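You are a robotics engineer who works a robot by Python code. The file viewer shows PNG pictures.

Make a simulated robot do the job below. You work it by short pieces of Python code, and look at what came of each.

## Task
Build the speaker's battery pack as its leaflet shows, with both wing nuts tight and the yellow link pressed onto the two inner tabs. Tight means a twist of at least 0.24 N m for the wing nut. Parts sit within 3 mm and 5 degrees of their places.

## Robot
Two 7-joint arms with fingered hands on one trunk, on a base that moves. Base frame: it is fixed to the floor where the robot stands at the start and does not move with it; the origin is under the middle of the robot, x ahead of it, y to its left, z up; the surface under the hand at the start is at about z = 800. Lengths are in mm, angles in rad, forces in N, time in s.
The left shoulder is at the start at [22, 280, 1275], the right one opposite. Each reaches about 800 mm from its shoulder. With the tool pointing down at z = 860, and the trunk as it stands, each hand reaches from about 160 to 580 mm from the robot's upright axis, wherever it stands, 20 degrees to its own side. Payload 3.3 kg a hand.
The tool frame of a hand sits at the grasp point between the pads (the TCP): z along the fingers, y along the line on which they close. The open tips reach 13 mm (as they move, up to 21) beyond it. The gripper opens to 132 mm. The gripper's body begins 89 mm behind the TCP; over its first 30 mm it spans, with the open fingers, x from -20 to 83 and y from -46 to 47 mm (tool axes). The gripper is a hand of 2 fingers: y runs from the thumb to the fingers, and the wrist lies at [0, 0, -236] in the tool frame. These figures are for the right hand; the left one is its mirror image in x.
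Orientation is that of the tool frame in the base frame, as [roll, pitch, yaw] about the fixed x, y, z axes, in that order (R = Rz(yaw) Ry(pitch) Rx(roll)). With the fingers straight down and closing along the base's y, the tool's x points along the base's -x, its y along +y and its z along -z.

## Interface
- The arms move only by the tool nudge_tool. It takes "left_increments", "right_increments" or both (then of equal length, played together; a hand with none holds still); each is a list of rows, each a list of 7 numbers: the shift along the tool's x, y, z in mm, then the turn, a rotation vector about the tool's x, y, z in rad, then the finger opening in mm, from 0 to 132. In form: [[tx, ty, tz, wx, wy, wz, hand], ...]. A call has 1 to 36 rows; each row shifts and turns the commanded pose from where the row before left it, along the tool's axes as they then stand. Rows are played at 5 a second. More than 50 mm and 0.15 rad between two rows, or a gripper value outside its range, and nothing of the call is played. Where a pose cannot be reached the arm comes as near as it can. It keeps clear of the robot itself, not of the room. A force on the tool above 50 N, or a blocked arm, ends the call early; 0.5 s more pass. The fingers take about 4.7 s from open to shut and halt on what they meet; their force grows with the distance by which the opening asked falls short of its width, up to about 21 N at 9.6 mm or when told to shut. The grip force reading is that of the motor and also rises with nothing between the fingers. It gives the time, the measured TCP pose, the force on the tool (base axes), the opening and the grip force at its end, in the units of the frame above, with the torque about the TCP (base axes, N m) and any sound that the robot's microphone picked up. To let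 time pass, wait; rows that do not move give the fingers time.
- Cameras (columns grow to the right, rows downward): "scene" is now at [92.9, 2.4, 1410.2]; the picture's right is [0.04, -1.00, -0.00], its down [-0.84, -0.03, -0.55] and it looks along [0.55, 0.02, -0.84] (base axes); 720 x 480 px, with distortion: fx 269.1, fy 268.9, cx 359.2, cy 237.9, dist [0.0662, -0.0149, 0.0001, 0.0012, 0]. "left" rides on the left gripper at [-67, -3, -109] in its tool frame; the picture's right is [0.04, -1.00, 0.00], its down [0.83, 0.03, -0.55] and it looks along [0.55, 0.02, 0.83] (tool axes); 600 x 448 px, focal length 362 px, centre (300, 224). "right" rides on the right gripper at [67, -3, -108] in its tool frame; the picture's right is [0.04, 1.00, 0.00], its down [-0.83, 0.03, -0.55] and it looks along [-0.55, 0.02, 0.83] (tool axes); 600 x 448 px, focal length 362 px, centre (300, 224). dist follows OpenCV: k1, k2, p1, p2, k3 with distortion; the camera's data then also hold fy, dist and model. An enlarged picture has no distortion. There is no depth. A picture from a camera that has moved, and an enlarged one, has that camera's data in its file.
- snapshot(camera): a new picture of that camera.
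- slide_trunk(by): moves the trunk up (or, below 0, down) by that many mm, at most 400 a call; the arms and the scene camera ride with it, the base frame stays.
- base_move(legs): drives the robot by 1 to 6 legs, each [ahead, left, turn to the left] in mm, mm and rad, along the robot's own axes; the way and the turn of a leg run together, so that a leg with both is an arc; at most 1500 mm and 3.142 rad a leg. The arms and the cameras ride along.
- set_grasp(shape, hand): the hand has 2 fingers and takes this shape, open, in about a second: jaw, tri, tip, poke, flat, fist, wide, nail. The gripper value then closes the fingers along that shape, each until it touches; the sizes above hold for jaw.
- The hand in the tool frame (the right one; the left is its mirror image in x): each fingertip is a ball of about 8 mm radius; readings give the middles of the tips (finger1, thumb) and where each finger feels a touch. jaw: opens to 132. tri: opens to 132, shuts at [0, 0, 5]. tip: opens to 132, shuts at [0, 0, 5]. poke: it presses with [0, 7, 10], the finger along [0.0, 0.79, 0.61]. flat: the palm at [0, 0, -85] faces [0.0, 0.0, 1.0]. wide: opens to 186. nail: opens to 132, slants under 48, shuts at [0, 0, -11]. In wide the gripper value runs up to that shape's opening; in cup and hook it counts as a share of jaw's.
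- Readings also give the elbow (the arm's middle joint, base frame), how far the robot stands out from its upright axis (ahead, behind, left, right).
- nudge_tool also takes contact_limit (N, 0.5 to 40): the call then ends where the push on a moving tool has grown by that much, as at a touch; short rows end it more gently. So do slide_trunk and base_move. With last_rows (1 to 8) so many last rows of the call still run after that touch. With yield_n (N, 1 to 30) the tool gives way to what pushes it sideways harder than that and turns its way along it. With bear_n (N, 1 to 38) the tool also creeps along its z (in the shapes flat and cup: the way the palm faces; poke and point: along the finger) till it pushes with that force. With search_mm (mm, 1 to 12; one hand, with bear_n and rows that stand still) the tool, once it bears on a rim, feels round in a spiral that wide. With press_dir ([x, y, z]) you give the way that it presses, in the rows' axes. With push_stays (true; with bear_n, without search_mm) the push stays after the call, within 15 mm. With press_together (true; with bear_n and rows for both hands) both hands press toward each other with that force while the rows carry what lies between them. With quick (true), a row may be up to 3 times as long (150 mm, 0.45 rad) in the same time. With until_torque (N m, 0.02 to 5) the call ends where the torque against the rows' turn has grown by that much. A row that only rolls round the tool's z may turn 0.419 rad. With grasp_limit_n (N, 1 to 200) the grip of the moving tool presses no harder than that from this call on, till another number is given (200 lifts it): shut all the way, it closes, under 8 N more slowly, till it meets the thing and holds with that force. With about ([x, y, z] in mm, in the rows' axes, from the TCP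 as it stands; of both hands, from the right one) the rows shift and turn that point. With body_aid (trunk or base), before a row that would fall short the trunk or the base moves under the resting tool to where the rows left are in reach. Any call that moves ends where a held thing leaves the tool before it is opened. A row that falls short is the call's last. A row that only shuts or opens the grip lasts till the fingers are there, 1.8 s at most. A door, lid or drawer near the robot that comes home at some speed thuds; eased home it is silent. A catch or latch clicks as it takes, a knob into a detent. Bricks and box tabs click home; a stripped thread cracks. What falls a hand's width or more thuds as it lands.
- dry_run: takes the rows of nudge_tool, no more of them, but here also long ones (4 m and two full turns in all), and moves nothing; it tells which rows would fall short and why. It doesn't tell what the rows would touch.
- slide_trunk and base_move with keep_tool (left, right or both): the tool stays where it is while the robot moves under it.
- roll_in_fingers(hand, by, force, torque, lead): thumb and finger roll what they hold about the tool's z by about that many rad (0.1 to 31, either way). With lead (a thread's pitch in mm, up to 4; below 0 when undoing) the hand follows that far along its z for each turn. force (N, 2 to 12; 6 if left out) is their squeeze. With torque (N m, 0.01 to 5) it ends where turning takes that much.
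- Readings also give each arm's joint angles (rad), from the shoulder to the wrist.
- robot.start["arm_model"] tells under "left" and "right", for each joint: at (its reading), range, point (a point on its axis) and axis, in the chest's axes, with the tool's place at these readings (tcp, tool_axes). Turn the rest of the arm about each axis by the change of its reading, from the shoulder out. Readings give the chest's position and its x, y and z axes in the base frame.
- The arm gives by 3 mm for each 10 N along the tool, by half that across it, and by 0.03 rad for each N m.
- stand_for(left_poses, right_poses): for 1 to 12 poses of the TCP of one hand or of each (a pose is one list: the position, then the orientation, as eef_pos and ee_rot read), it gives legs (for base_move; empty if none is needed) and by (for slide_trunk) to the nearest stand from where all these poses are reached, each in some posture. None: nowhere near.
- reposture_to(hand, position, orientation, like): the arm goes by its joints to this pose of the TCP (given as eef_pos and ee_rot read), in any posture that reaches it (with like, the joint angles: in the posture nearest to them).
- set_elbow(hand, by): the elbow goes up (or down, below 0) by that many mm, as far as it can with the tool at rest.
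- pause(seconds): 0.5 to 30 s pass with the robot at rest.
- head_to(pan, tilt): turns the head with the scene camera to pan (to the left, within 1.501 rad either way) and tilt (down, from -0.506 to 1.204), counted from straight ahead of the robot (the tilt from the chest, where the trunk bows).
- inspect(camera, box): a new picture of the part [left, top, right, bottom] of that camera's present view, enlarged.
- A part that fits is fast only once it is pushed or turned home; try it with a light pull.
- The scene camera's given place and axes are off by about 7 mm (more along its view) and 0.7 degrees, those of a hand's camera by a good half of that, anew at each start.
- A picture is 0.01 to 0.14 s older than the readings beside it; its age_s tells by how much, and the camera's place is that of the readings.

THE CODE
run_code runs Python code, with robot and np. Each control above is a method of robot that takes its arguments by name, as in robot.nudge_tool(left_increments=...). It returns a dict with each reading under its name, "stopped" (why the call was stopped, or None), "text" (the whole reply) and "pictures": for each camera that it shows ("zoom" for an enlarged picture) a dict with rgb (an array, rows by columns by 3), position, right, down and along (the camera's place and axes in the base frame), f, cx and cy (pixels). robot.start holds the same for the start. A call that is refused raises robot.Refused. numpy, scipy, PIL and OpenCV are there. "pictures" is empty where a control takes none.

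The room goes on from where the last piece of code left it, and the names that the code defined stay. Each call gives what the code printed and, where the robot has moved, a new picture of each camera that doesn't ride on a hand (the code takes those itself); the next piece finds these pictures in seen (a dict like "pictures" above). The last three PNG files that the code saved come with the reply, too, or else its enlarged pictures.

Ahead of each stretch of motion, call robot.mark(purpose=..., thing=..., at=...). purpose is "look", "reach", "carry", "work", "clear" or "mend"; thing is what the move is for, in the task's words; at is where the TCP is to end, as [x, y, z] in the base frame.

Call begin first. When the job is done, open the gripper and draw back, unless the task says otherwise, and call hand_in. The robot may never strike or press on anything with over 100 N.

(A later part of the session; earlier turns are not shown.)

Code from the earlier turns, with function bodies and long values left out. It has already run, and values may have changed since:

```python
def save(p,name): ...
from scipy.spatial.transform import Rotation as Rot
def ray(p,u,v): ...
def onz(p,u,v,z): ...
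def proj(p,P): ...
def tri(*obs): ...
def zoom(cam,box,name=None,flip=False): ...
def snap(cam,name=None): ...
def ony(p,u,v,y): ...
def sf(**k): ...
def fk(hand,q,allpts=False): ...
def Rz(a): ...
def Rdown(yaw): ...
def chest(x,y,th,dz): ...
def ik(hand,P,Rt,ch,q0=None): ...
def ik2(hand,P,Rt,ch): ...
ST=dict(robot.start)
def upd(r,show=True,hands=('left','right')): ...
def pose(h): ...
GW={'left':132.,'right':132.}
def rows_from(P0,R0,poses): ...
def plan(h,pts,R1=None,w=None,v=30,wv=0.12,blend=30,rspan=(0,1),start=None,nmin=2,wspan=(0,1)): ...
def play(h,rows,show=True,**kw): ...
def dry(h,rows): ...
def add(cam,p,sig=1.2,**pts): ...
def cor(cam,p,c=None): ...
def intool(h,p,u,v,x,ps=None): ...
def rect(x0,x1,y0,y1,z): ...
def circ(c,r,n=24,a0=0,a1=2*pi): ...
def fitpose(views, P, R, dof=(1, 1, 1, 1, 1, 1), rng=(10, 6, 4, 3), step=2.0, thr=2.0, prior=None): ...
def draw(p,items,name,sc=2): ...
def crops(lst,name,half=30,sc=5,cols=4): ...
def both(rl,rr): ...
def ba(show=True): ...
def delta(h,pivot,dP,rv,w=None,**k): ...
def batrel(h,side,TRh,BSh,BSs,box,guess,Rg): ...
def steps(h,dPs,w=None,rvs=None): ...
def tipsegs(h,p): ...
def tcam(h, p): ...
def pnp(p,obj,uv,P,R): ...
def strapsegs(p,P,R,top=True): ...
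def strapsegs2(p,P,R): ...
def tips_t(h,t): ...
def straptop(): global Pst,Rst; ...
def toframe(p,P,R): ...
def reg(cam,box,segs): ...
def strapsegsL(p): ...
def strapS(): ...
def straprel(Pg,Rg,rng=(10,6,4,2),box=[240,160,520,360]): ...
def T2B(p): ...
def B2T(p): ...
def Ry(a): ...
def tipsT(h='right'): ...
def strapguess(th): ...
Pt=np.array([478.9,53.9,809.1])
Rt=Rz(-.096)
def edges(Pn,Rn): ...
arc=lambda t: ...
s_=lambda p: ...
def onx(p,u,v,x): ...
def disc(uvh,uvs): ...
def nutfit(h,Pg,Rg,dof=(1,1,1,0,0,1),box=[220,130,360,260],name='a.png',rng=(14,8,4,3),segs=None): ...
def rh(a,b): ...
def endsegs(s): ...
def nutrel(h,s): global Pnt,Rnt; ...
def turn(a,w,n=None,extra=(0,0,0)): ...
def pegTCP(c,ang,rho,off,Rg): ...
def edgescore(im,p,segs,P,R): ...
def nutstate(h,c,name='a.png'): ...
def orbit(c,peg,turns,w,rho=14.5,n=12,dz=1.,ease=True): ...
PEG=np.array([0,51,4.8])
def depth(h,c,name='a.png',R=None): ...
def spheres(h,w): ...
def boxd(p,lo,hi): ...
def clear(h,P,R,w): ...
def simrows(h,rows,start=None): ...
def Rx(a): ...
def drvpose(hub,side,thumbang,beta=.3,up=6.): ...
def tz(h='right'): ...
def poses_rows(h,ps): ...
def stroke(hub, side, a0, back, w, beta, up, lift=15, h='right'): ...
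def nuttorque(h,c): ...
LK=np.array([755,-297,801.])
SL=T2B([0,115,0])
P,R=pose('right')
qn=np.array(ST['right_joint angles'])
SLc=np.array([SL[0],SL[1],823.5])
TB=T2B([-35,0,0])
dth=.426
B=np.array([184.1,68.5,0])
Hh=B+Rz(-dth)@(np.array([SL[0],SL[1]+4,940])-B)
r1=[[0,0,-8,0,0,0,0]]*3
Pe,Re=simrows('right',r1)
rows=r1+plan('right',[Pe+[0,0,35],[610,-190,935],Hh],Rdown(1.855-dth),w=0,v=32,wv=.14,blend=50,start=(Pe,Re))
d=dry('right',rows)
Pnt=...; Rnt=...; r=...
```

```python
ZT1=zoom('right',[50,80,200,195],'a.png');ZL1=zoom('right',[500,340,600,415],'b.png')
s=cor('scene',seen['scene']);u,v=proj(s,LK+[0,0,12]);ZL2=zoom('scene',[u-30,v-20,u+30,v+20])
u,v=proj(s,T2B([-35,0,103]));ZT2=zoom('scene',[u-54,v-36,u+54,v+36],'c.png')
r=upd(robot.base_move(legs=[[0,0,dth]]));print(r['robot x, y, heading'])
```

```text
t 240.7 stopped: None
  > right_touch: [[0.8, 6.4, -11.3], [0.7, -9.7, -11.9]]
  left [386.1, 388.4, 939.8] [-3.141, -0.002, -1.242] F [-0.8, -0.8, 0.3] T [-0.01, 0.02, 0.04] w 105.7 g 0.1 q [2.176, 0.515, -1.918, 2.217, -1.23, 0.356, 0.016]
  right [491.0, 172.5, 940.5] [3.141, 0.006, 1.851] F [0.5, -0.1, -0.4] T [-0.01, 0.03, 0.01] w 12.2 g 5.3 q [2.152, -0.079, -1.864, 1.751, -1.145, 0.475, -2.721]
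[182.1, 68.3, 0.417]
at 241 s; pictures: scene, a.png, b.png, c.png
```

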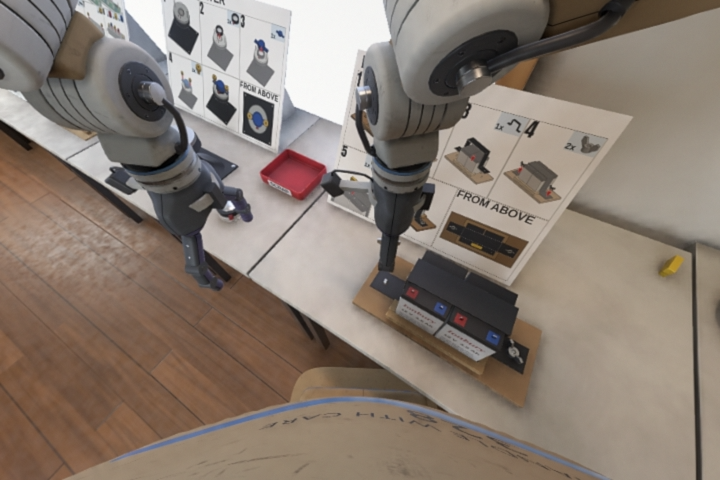

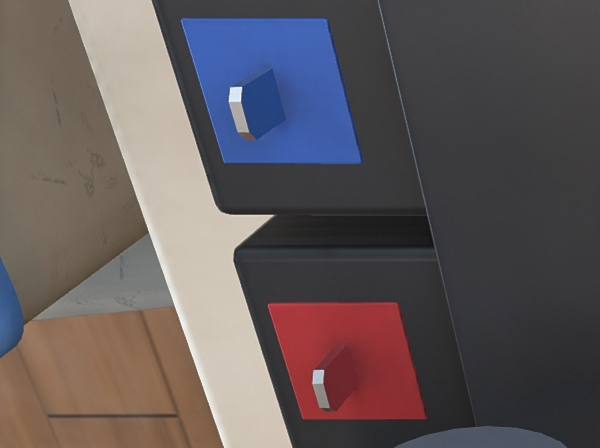

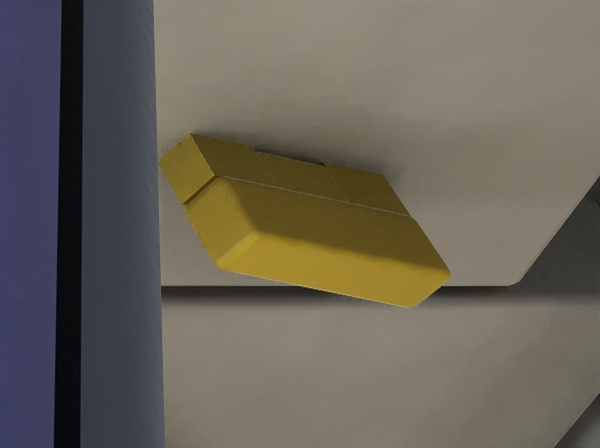

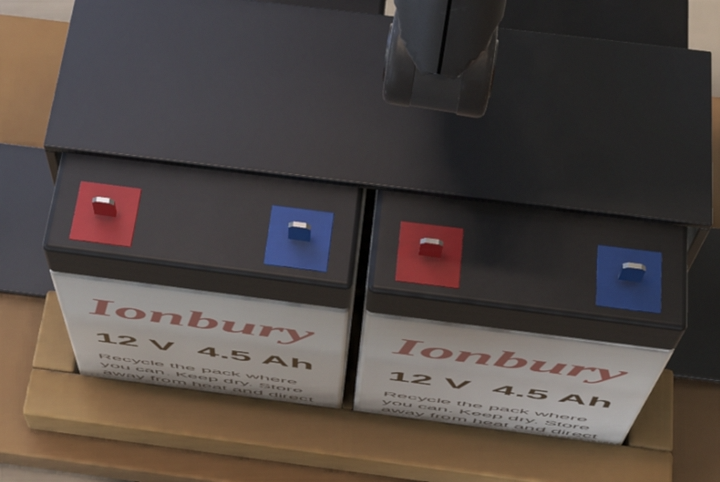

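```python
st=nutrel('right',1);P,R=pose('right');print(P+R@st, SL)
```

```text
fit [  0.27  -2.52 -10.66] [ 3.142 -0.02  -0.033] n 138 med 0.93
fit [-111.04  -46.56  131.11] [-3.136 -0.003  1.95 ] n 319 med 0.27
stud top in tool [ -4.266  -4.033 118.491] nut bottom [ 0.086 -2.514 -1.659] nut bottom in tray [ -0.529 120.249 132.123]
[488.568 166.622 822.034] [489.923 168.37  809.1  ]
at 241 s; pictures: a.png, b.png
```

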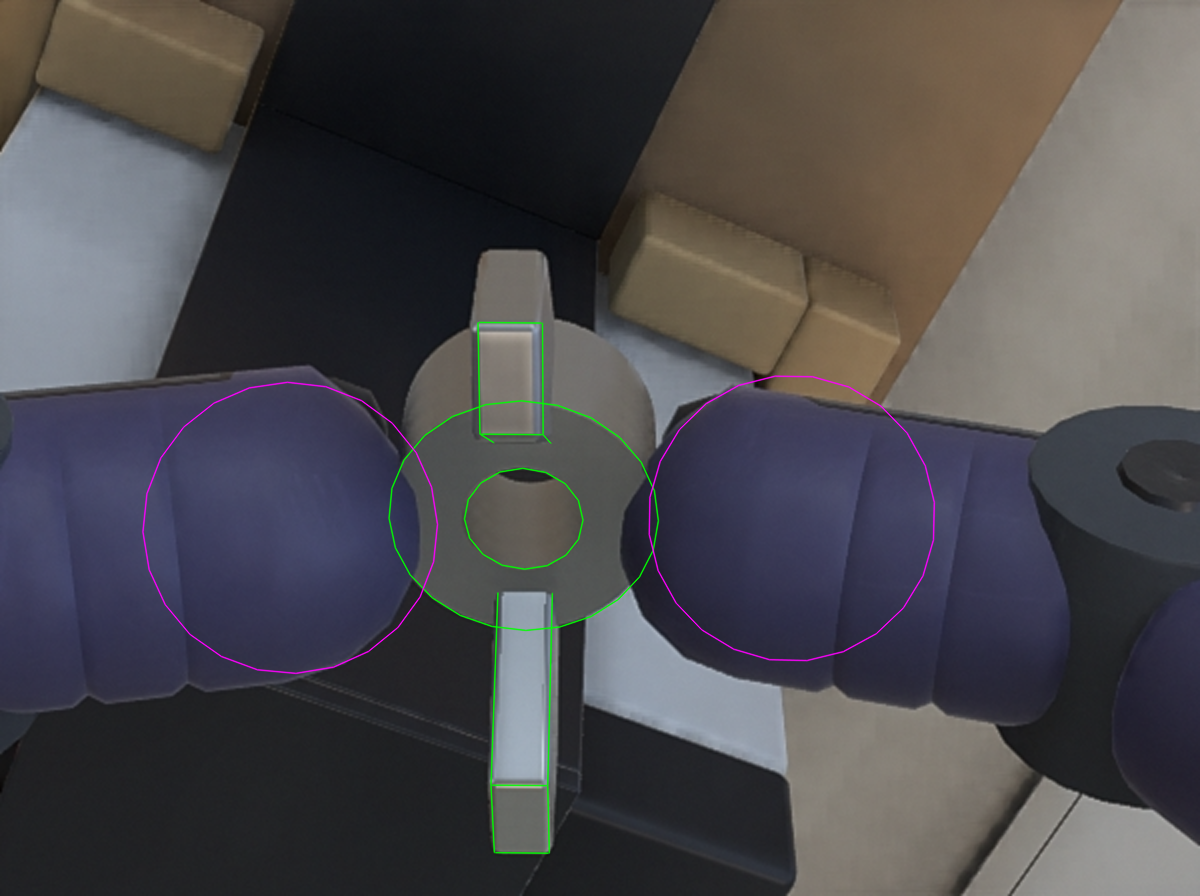

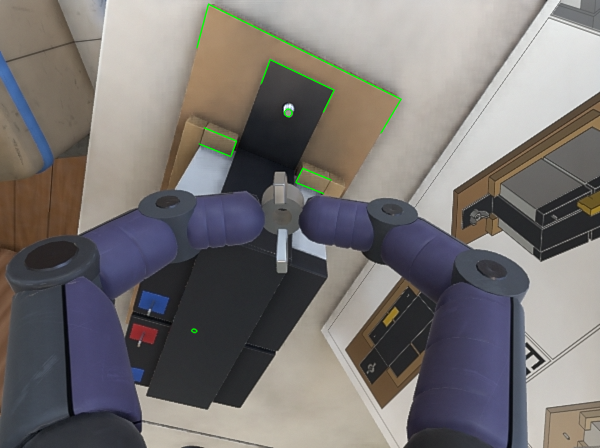

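```python
P,R=pose('right');d=st-np.array([.2,-2.5,-1.5])-[0,0,7]
rows=plan('right',[P+R@[-1,-1,80],P+R@d],Rdown(1.85),w=0,v=24);simrows('right',rows);dd=dry('right',rows)
if 'every row' in dd['text']:
    r=play('right',rows);st=nutrel('right',1)
```

```text
clearance (np.float64(12.0), 'body') [34.5, 29.1, 23.6, 17.6, 16.1, 13.8, 12.0]
7 rows; dry: every row is in reach
right fingertips at the last pose, as now bent (base frame): [[503.0, 171.0, 839.0], [476.0, 163.0, 840.0]]
t 243.2 stopped: None
  > right_touch: [[1.5, 6.2, -11.4], [0.9, -9.3, -12.2]]
  > right joints allow a turn about the tool's z of: [5.76, -0.349]
  right [490.5, 166.5, 827.3] [3.139, 0.002, 1.85] F [0.2, 0.0, -0.6] T [-0.02, 0.02, -0.03] w 12.2 g 5.5 q [1.894, -0.133, -2.035, 1.738, -1.035, 0.194, -2.714]
fit [  0.31  -2.57 -10.72] [-3.134 -0.019 -0.039] n 154 med 0.67
fit [-107.34  -44.21   18.11] [-3.141 -0.003  1.948] n 317 med 0.35
stud top in tool [-0.459 -1.793  6.005] nut bottom [ 0.142 -2.632 -1.719] nut bottom in tray [ -1.026 115.256  19.721]
at 243 s; pictures: scene, a.png, b.png
```

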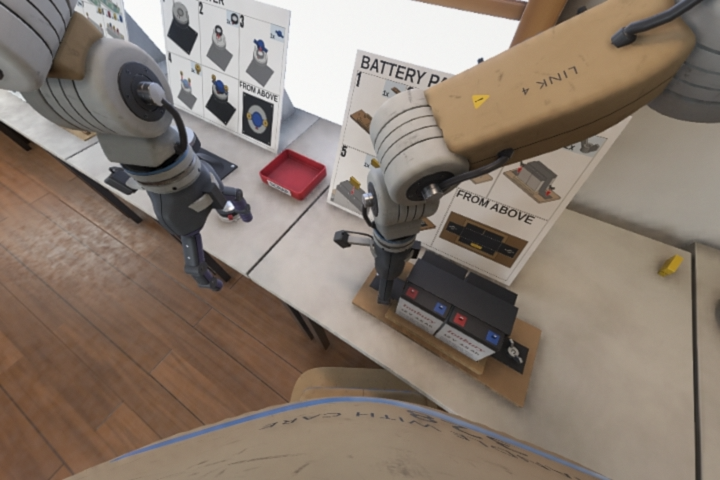

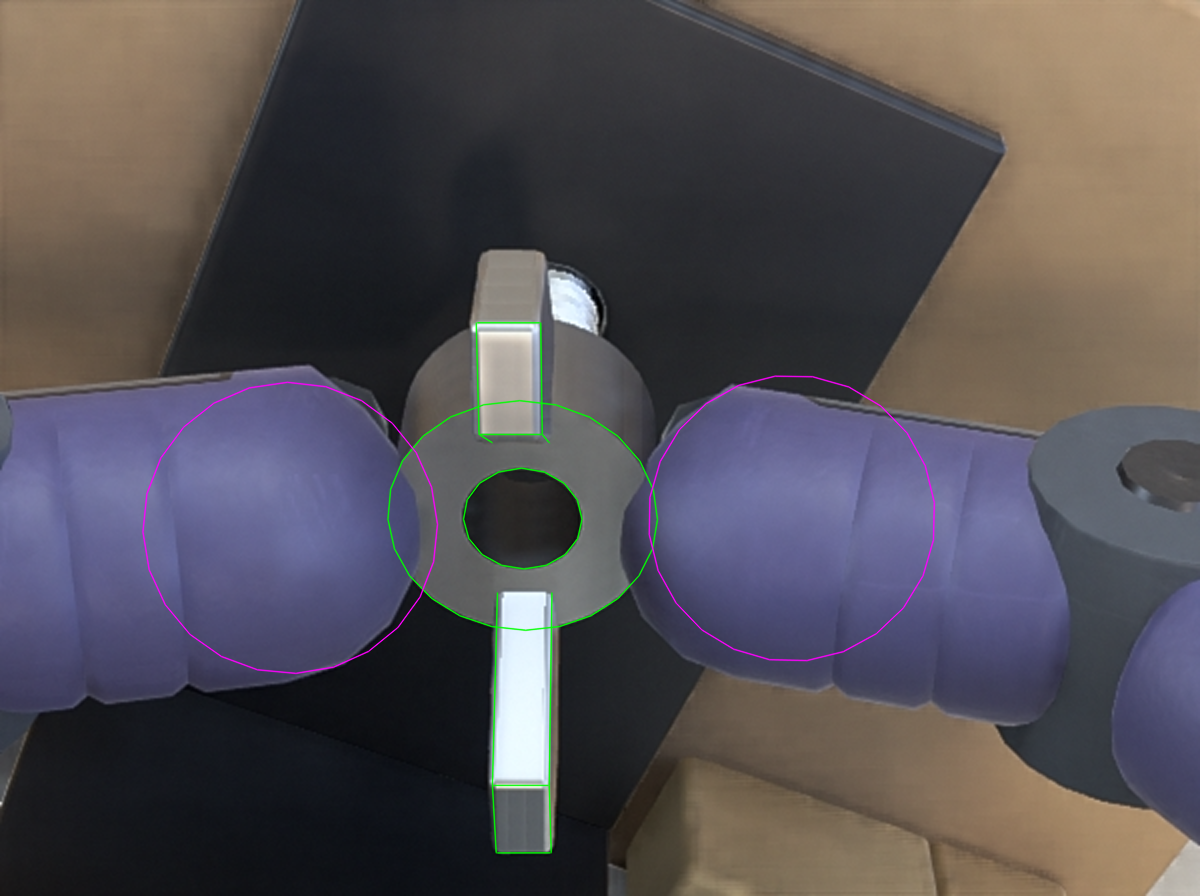

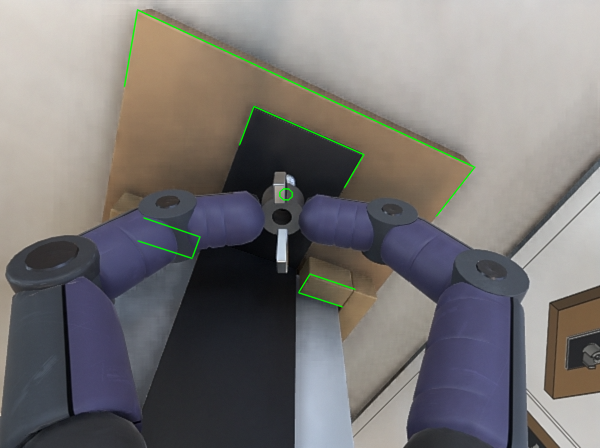

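```python
rows=[[-.4,.5,2.5,0,0,0,0],[-.2,.35,2.5,0,0,0,0]]+[[0,0,1.5,0,0,0,0]]*2+[[0,0,1.,0,0,0,0]]*6
r=play('right',rows,contact_limit=2.5);st=nutrel('right',1)
```

```text
t 246.0 stopped: stopped in row 10 (right hand): the force on the tool changed by as much as was asked; the commanded pose now lies on the row's line, as far along as the tool got
  > right_touch: [[1.3, 5.8, -10.9], [1.0, -7.9, -12.2]]
  > right joints allow a turn about the tool's z of: [5.76, -0.349]
  > stopped in row 10 (right hand): the force on the tool changed by as much as was asked; the commanded pose now lies on the row's line, as far along as the tool got
  right [490.9, 166.7, 816.7] [3.139, 0.002, 1.85] F [-0.1, -0.6, 0.0] T [0.0, 0.02, 0.0] w 12.6 g 5.2 q [1.868, -0.138, -2.058, 1.724, -1.023, 0.173, -2.726]
fit [  0.24  -2.6  -11.32] [-3.125 -0.018 -0.039] n 165 med 0.67
fit [-104.82  -44.32    6.41] [-3.141 -0.003  1.948] n 277 med 0.29
stud top in tool [ 2.052 -1.886 -5.699] nut bottom [ 0.073 -2.738 -2.32 ] nut bottom in tray [ -0.052 112.843   8.623]
at 246 s; pictures: scene, a.png, b.png
```

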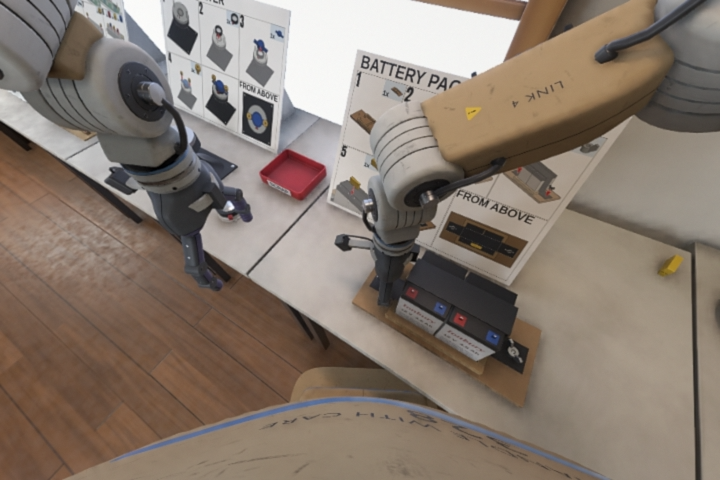

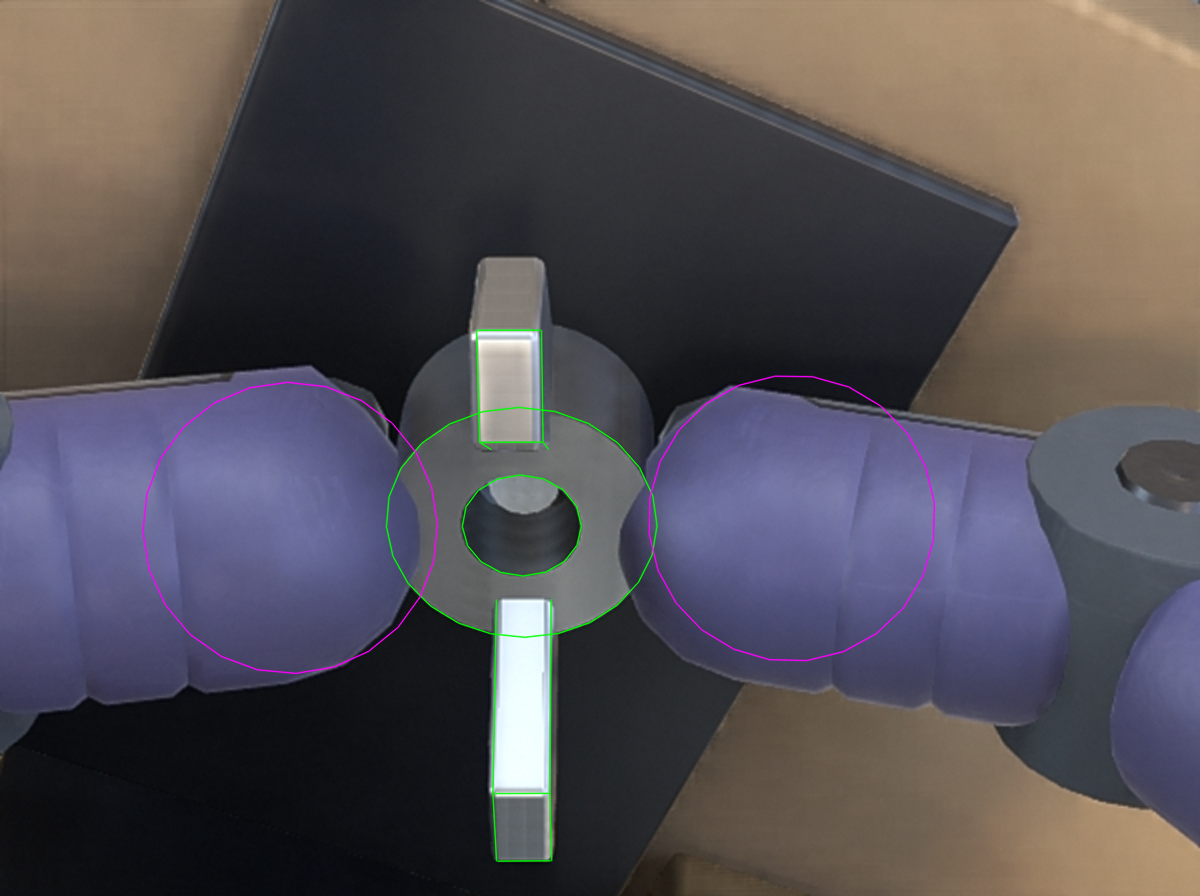

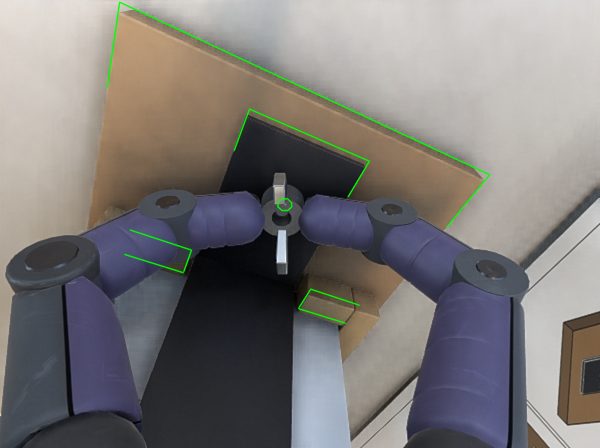

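```python
P,R=pose('right');robot.mark(purpose='work',thing='wing nut',at=list(P))
AB=[.2,-2.3,-5]
r=play('right',[[0,0,0,0,0,0,0]]*2+turn(.76,0),bear_n=2,grasp_limit_n=11,about=AB)
print(tz())
Pnt,Rnt=nutfit('right',Pnt,Rnt,box=[220,130,370,280],dof=(1,)*6);snap('right','b.png')
```

```text
t 248.1 stopped: None
  > right_touch: [[1.4, 5.1, -10.6], [-0.1, -9.4, -11.6]]
  > right joints allow a turn about the tool's z of: [5.061, -1.047]
  right [491.3, 166.8, 816.2] [3.141, 0.004, 1.093] F [-1.6, 0.1, 2.7] T [0.02, -0.05, 0.02] w 9.4 g 10.9 q [1.785, -0.106, -1.958, 1.695, -1.15, 0.129, -2.021]
(array([-0.035,  0.041, -0.02 ]), array([-0.7, -1.5, -2.7]))
fit [-4.63 -2.73 -5.87] [-3.101 -0.103  0.021] n 77 med 0.58
at 248 s; pictures: scene, a.png, b.png
```

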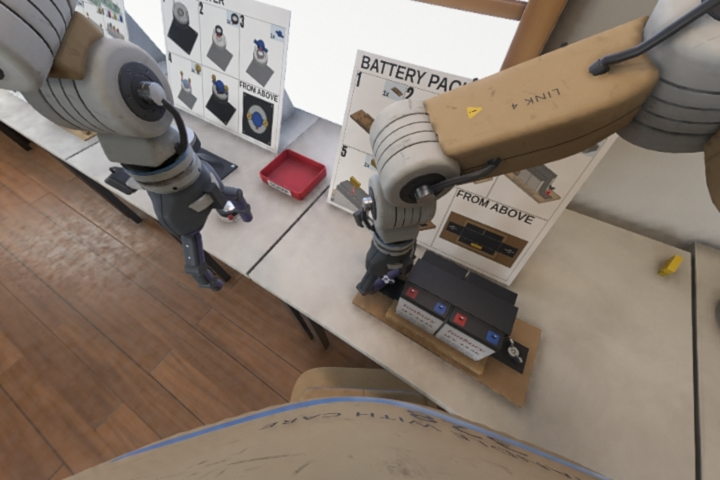

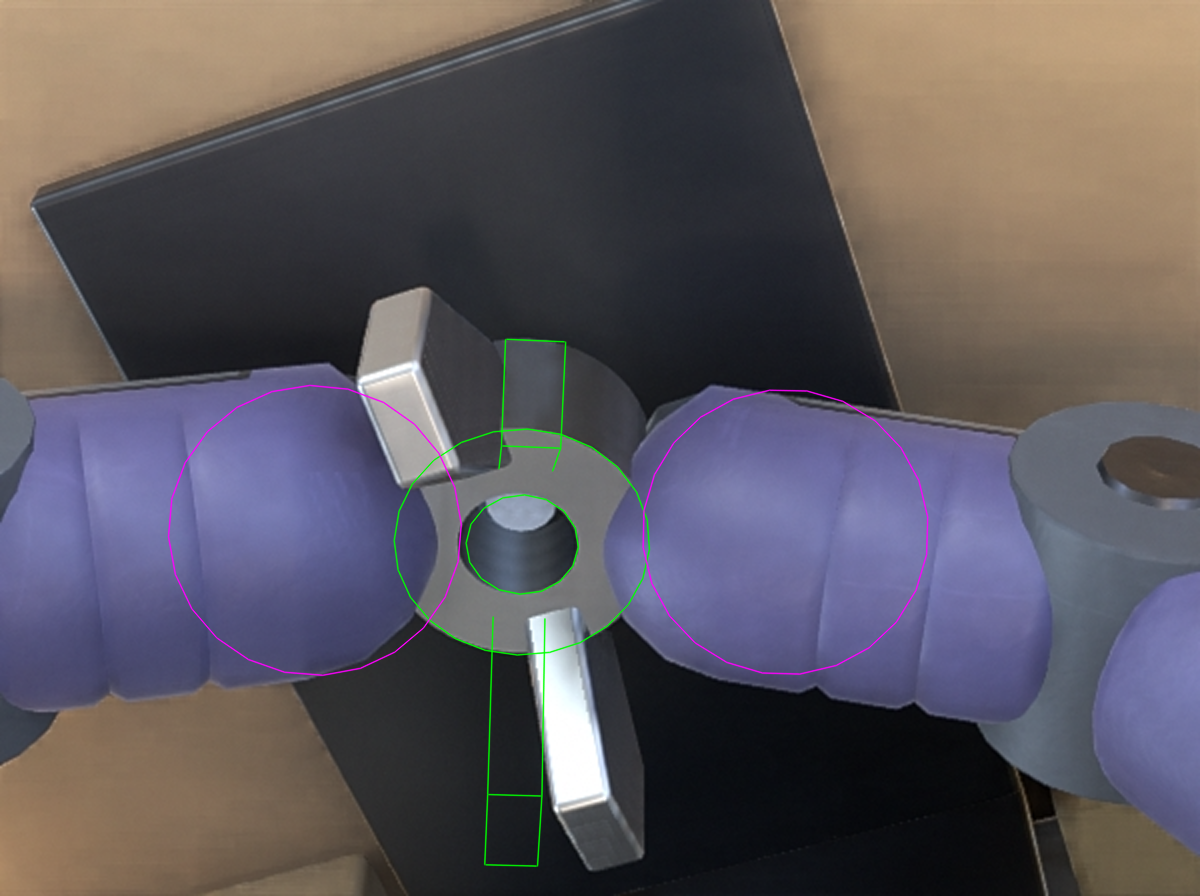

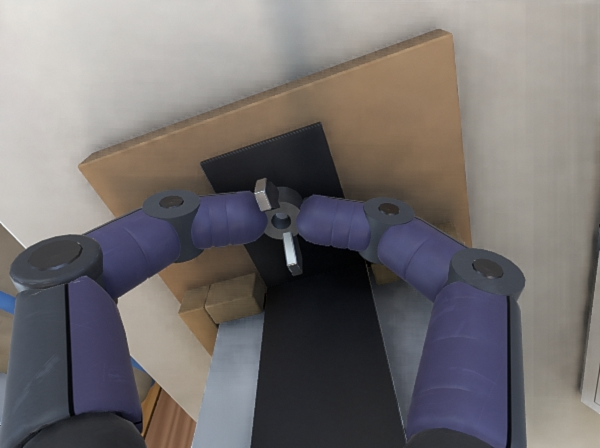

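```python
r=play('right',[[0,0,0,0,0,0,19]]+turn(-.76,19,n=4),about=AB)
r=play('right',[[0,0,0,0,0,0,0]]*3+turn(.76,0),bear_n=2,grasp_limit_n=13,about=AB)
zA=zoom('right',[220,130,370,280],'a.png')
```

```text
t 250.4 stopped: None
  > right joints allow a turn about the tool's z of: [5.76, -0.349]
  right [492.0, 167.5, 813.5] [-3.14, 0.007, 1.85] F [1.0, -0.2, 0.0] T [-0.05, 0.01, 0.02] w 18.3 g 0.0 q [1.857, -0.14, -2.056, 1.709, -1.03, 0.176, -2.737]
t 254.1 stopped: None
  > right_touch: [[0.2, 5.2, -11.5], [-0.3, -8.8, -12.0]]
  > right joints allow a turn about the tool's z of: [5.061, -1.047]
  right [492.1, 164.3, 812.9] [-3.137, 0.001, 1.093] F [-1.2, 0.2, 1.6] T [0.02, 0.0, 0.02] w 9.1 g 12.9 q [1.773, -0.098, -1.955, 1.696, -1.152, 0.115, -2.026]
at 254 s; pictures: scene, a.png
```

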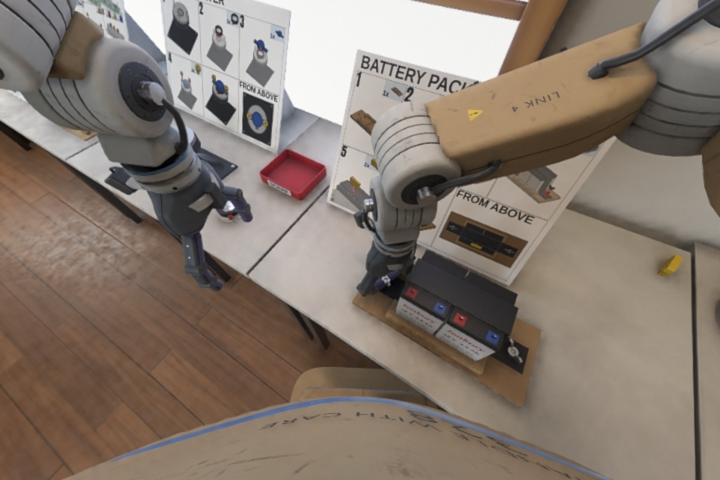

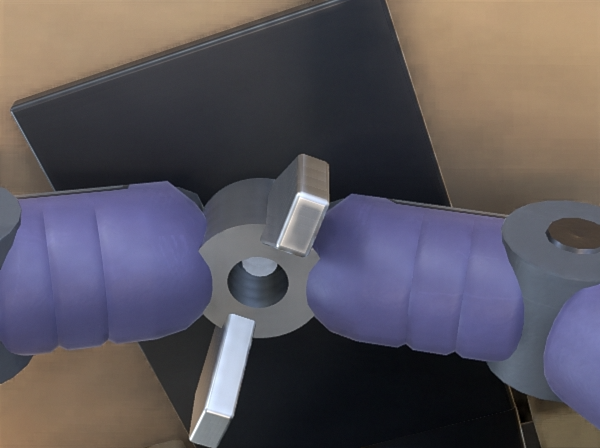

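```python
r=play('right',[[0,0,-1,0,0,0,0]]*4,contact_limit=5)
zB=zoom('right',[220,130,370,280],'a.png')
```

```text
t 255.2 stopped: None
  > right_touch: [[0.0, 5.0, -8.9], [0.1, -9.8, -11.0]]
  > right joints allow a turn about the tool's z of: [5.061, -1.047]
  right [491.5, 166.4, 814.5] [-3.138, 0.003, 1.096] F [-3.5, -1.3, -3.1] T [0.03, 0.03, 0.02] w 8.1 g 13.8 q [1.778, -0.099, -1.953, 1.695, -1.154, 0.122, -2.028]
at 255 s; pictures: scene, a.png
```

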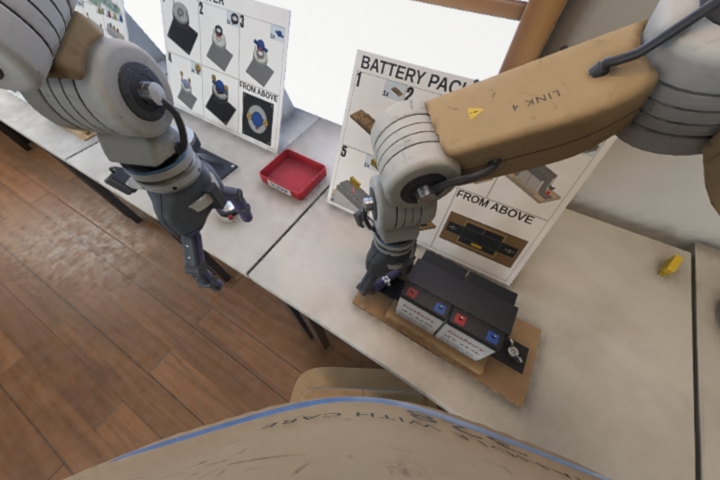

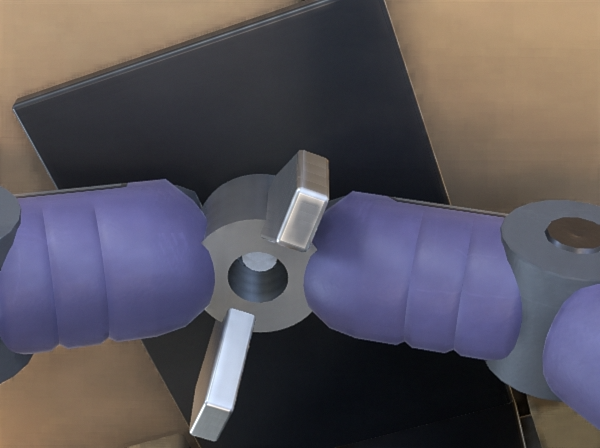

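```python
P,R=pose('right');SLc=np.array([489.2,166.8,827.5]);Rg=Rdown(1.475)
r1=[[0,0,1,0,0,0,20]];Pe,Re=simrows('right',r1)
Pp=pegTCP(SLc,np.radians(134),14.5,PEG,Rg);print(Pp)
rows=r1+plan('right',[Pe+[0,0,28],[Pp[0]+25,Pp[1],856]],Rg,w=30,v=20,wv=.14,blend=12,start=(Pe,Re))
for x in rows[1:]: x[6]=22
simrows('right',rows);dd=dry('right',rows)
r=play('right',rows,grasp_limit_n=200)
r=upd(robot.set_grasp(shape='jaw',hand='right'),hands=('right',));GW['right']=132
Pn_,a=nutstate('right',SLc,'a.png');snap('right','b.png')
```

```text
clearance (np.float64(3.0), 'block') [3.0]
[429.407 183.026 840.3  ]
clearance (np.float64(3.0), 'block') [3.0, 7.1, 14.4, 22.4, 28.3, 34.6, 37.2]
7 rows; dry: every row is in reach
right fingertips at the last pose, as now bent (base frame): [[466.0, 181.0, 868.0], [441.0, 184.0, 868.0]]
t 256.9 stopped: None
  > right joints allow a turn about the tool's z of: [5.236, -0.698]
  right [455.4, 182.7, 856.5] [3.134, 0.0, 1.463] F [0.2, 0.3, 0.2] T [0.0, 0.0, 0.02] w 21.1 g 0.1 q [1.904, -0.19, -1.878, 1.751, -1.169, 0.215, -2.248]
t 257.8 stopped: None
  right [455.3, 182.3, 856.7] [3.132, 0.003, 1.474] F [0.1, 0.6, -0.3] T [0.01, 0.03, -0.01] w 124.2 g 0.0 q [1.904, -0.188, -1.878, 1.751, -1.169, 0.216, -2.255]
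nut in tool [-12.1  34.2  29.6] base [488.4 166.9 827.5] free fit [488.3 167.2 828. ] wing angle 49
at 258 s; pictures: scene, a.png, b.png
```

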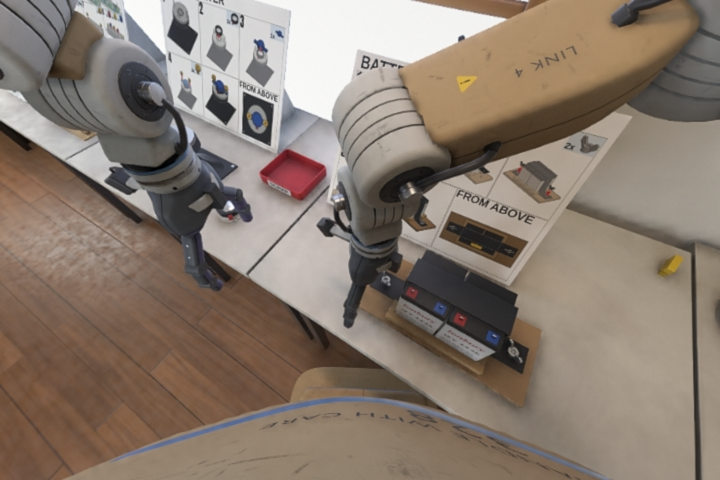

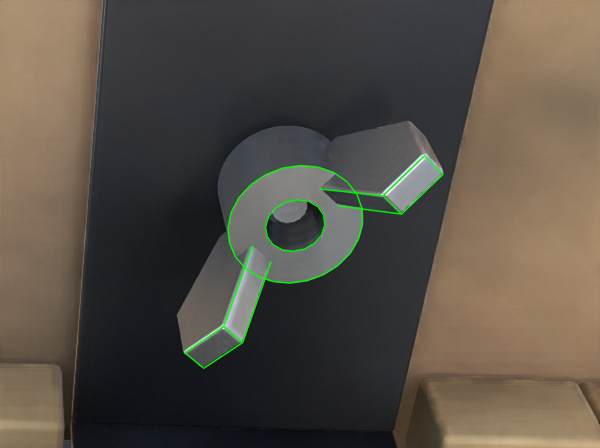

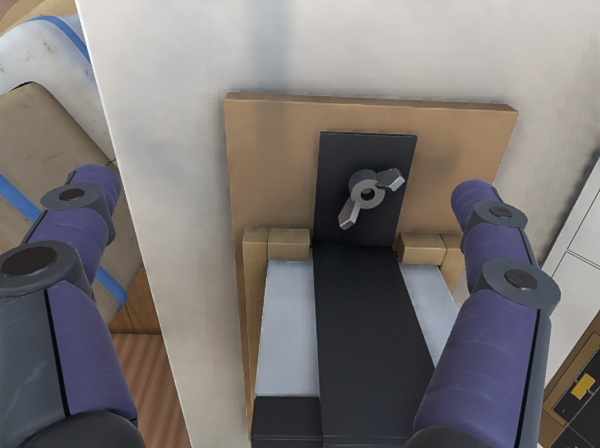

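```python
d0=depth('right',Pn_,'b.png')
SLc=np.array([488.4,166.9,827.5]);Pp=pegTCP(SLc,np.radians(305),14,PEG,Rg)+[0,0,-.7];print(Pp)
P,R=pose('right')
rows=plan('right',[Pp+[0,0,14],Pp],Rg,w=88,v=10,blend=10,nmin=7,wspan=(0,.6))
cT=Rg.T@(SLc-Pp);ro=orbit(cT,PEG,1,88,rho=13.5,n=18,dz=1)
simrows('right',rows+ro);dd=dry('right',rows+ro)
if 'every row' in dd['text']:
    r=play('right',rows);Pn_,a=nutstate('right',SLc,'a.png');print(r['right_fingertips'])
```

```text
stud depth below hub top 4.0
[444.528 159.593 839.6  ]
start radius 14.0
clearance (np.float64(10.3), 'tip') [34.8, 30.3, 23.1, 16.2, 12.9, 12.9, 12.1, 11.0, 10.3, 10.9, 13.0, 16.4, 20.7, 25.4, 29.7, 33.1, 35.0, 35.2, 33.1, 30.5, 26.8, 22.2, 17.6, 13.7, 12.0]
25 rows; dry: every row is in reach
right fingertips at the last pose, as now bent (base frame): [[516.0, 153.0, 832.0], [371.0, 167.0, 834.0]]
t 259.8 stopped: None
  > right joints allow a turn about the tool's z of: [5.236, -0.873]
  right [444.1, 160.0, 841.1] [-3.139, -0.002, 1.473] F [-0.2, 0.7, 0.2] T [-0.02, 0.01, 0.0] w 84.4 g 0.0 q [1.862, -0.145, -1.888, 1.874, -1.155, 0.136, -2.185]
nut in tool [11.6 44.  13.5] base [489.  167.3 827.5] free fit [488.4 168.3 829.3] wing angle 49
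[[0.0, 51.8, 5.1], [-1.0, -52.1, 4.0]]
at 260 s; pictures: scene, b.png, a.png
```

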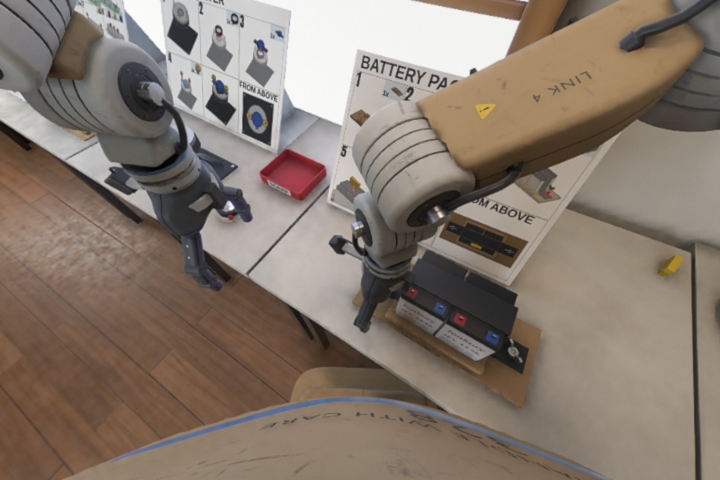

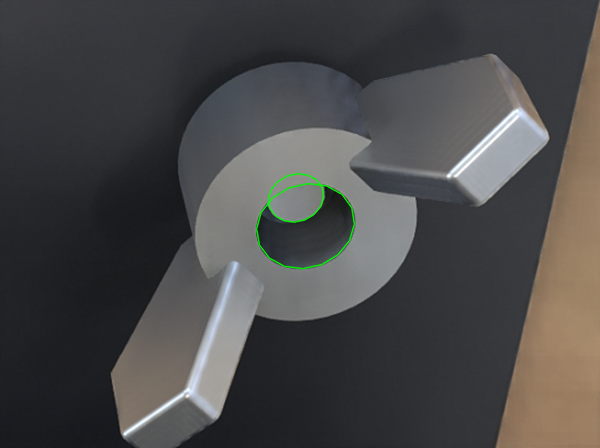

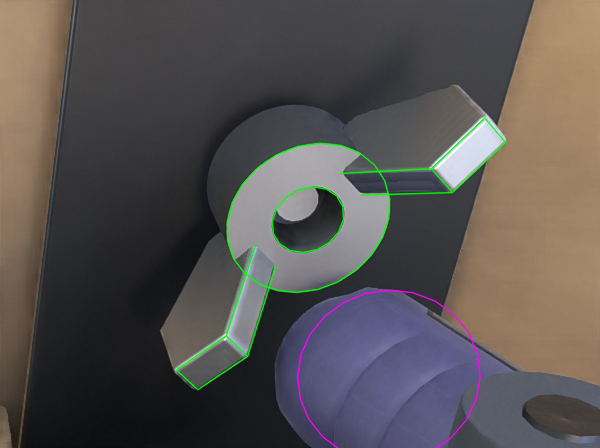

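```python
cT=np.array([11.9,43.8,12.7])
r=play('right',orbit(cT,PEG,2,88,rho=14,n=18,dz=1.2),contact_limit=12)
SLc[2]-=1.9
Pn_,a=nutstate('right',SLc,'a.png');d=depth('right',Pn_,'b.png');print(r['right_fingertips'])
```

```text
start radius 13.9
t 261.7 stopped: stopped in row 7 (right hand): the force on the tool changed by as much as was asked; the commanded pose now lies on the row's line, as far along as the tool got
  > right joints allow a turn about the tool's z of: [5.061, -0.873]
  > stopped in row 7 (right hand): the force on the tool changed by as much as was asked; the commanded pose now lies on the row's line, as far along as the tool got
  right [423.1, 165.6, 839.3] [-3.137, 0.007, 1.465] F [0.1, 0.4, 0.1] T [-0.01, -0.01, 0.01] w 85.3 g 0.1 q [1.855, -0.204, -1.869, 1.868, -1.168, 0.138, -2.128]
nut in tool [ 7.7 64.6 13.3] base [488.1 166.3 825.6] free fit [487.4 167.  826.8] wing angle 173
stud depth below hub top 4.0
[[-0.2, 50.5, 6.6], [-0.2, -52.5, 4.0]]
at 262 s; pictures: scene, a.png, b.png
```

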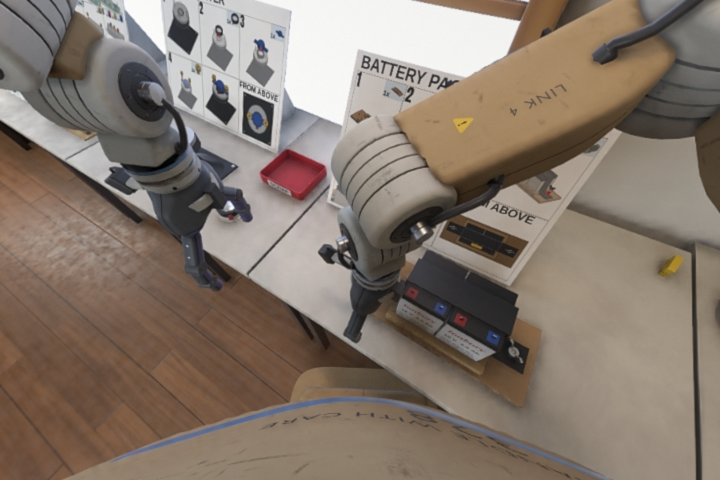

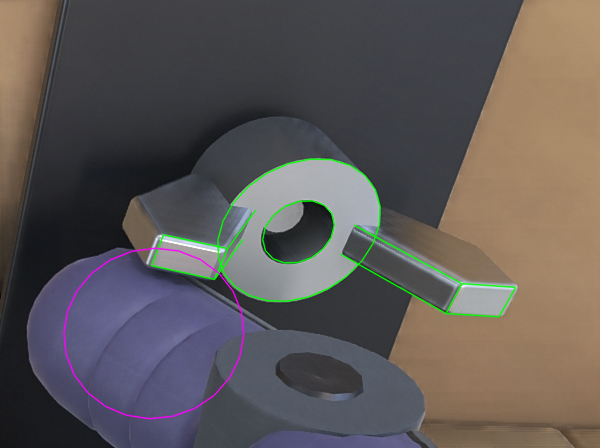

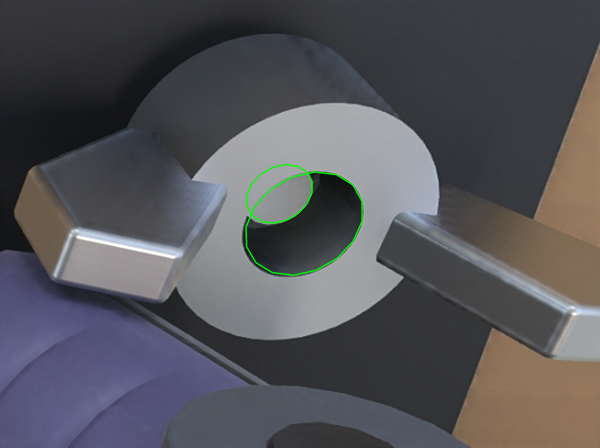

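```python
SLc[2]=827.3
P,R=pose('right');t0=tcam('right',snap('right'));u,v=proj(t0,Pn_)
Pq,Rq=nutfit('right',Pn_,R.T@Rt@Rz(a),dof=(1,)*6,box=[u-90,v-60,u+70,v+60]);print(Rot.from_matrix(R@Rq).as_euler('xyz'),P+R@Pq)
Ptt,Rtt=fitpose([(t0,endsegs(1))],R.T@(Pt+[-1.5,-1.5,1]-P),R.T@Rt,dof=(1,1,1,0,0,1),rng=(6,3,2),step=1);print(P+R@(Ptt+Rtt@[0,115,12]),Rot.from_matrix(R@Rtt).as_euler('xyz'))
draw(t0,[(endsegs(1),Ptt,Rtt)],'b.png',1)
s=cor('scene',seen['scene']);u,v=proj(s,SLc);z=zoom('scene',[u-36,v-24,u+36,v+24],'c.png')
```

```text
fit [ 8.24 63.87 12.06] [-3.134 -0.029 -1.473] n 158 med 0.47
[0.015 0.025 2.938] [487.418 166.972 826.892]
fit [-106.97   64.75   30.21] [-3.135  0.005  1.566] n 295 med 0.34
[487.659 166.608 821.535] [-0.    -0.    -0.101]
at 262 s; pictures: a.png, b.png, c.png
```

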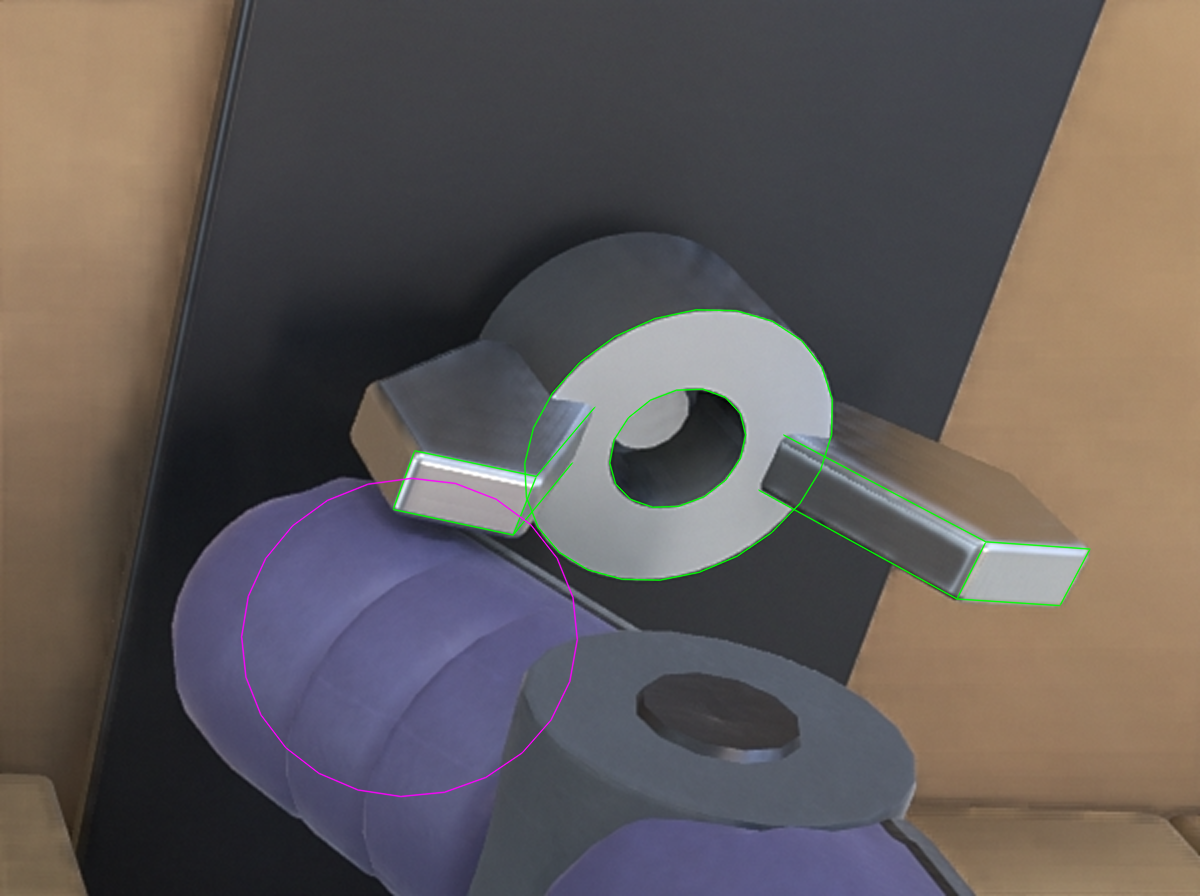

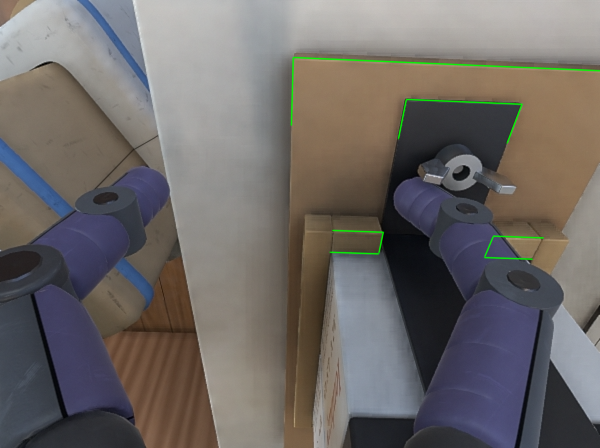

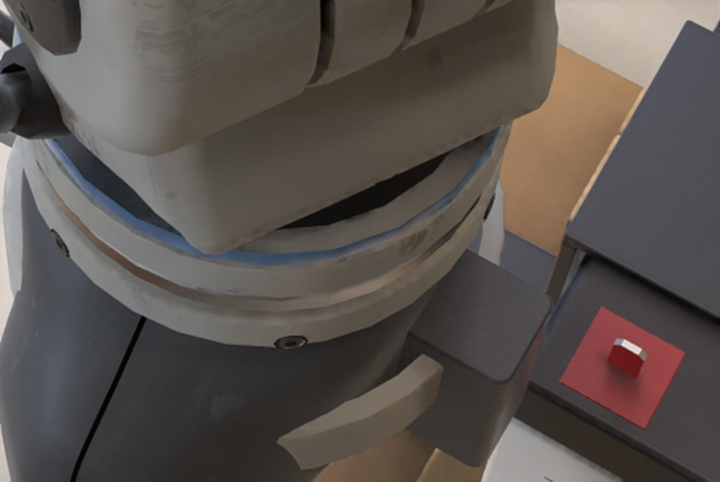

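```python
cT=np.array([8.1,64.2,12.]);PG=np.array([0,51.6,5])
r=play('right',orbit(cT,PG,1.75,88,rho=14.7,n=20,dz=1.),contact_limit=15)
SLc[2]-=1.7 if not r['stopped'] else 0
Pn_,a=nutstate('right',SLc,'a.png');d=depth('right',Pn_,'b.png');print(r['right_fingertips'])
```

```text
start radius 15.0
t 269.2 stopped: None
  > right_touch: [[-0.5, 47.9, 5.2], -]
  > right joints allow a turn about the tool's z of: [5.236, -0.873]
  right [443.8, 158.2, 836.8] [-3.141, -0.004, 1.469] F [2.6, 0.5, 0.0] T [0.0, -0.03, 0.02] w 90.9 g 0.1 q [1.852, -0.145, -1.894, 1.885, -1.154, 0.115, -2.176]
nut in tool [13.6 43.9 11.2] base [488.9 167.3 825.6] free fit [488.8 167.4 825.9] wing angle 90
stud depth below hub top 2.2
[[0.1, 53.3, 4.3], [-0.2, -52.5, 4.0]]
at 270 s; pictures: scene, a.png, b.png
```

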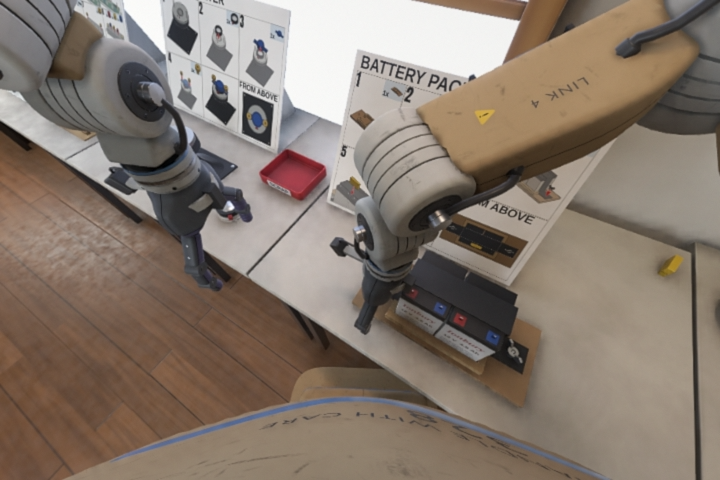

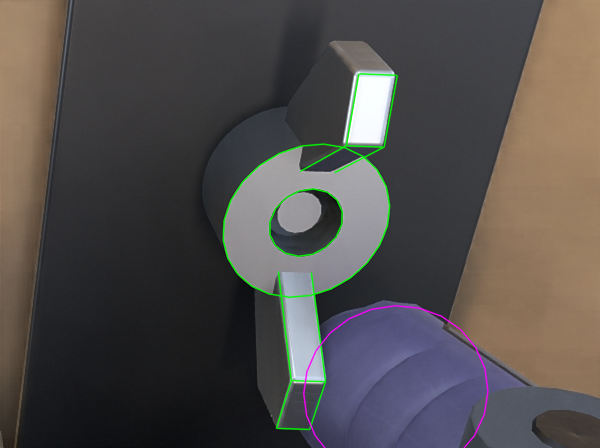

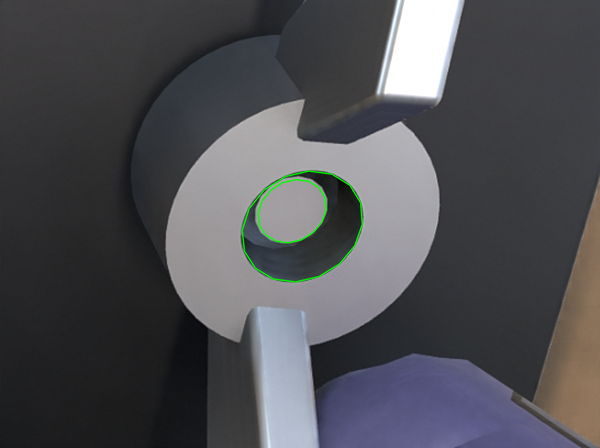

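```python
cT=np.array([13.7,43.8,11.])
r=play('right',orbit(cT,PG,2.0,88,rho=14.8,n=18,dz=.85),contact_limit=15)
SLc[2]-=1.9 if not r['stopped'] else 1
Pn_,a=nutstate('right',SLc,'a.png');d=depth('right',Pn_,'b.png');print(r['right_fingertips'])
```

```text
start radius 15.8
t 277.7 stopped: None
  > right_touch: [[-0.9, 48.1, 4.9], -]
  > right joints allow a turn about the tool's z of: [5.236, -0.873]
  right [443.4, 158.1, 836.2] [3.141, -0.004, 1.471] F [2.9, 0.0, -0.6] T [0.03, 0.02, 0.06] w 91.7 g 0.0 q [1.85, -0.147, -1.894, 1.885, -1.157, 0.113, -2.175]
nut in tool [12.9 43.7 12.6] base [488.2 166.7 823.7] free fit [487.8 167.3 824.9] wing angle 93
stud depth below hub top 0.3
[[0.1, 53.3, 4.3], [-0.2, -52.5, 4.0]]
at 278 s; pictures: scene, a.png, b.png
```

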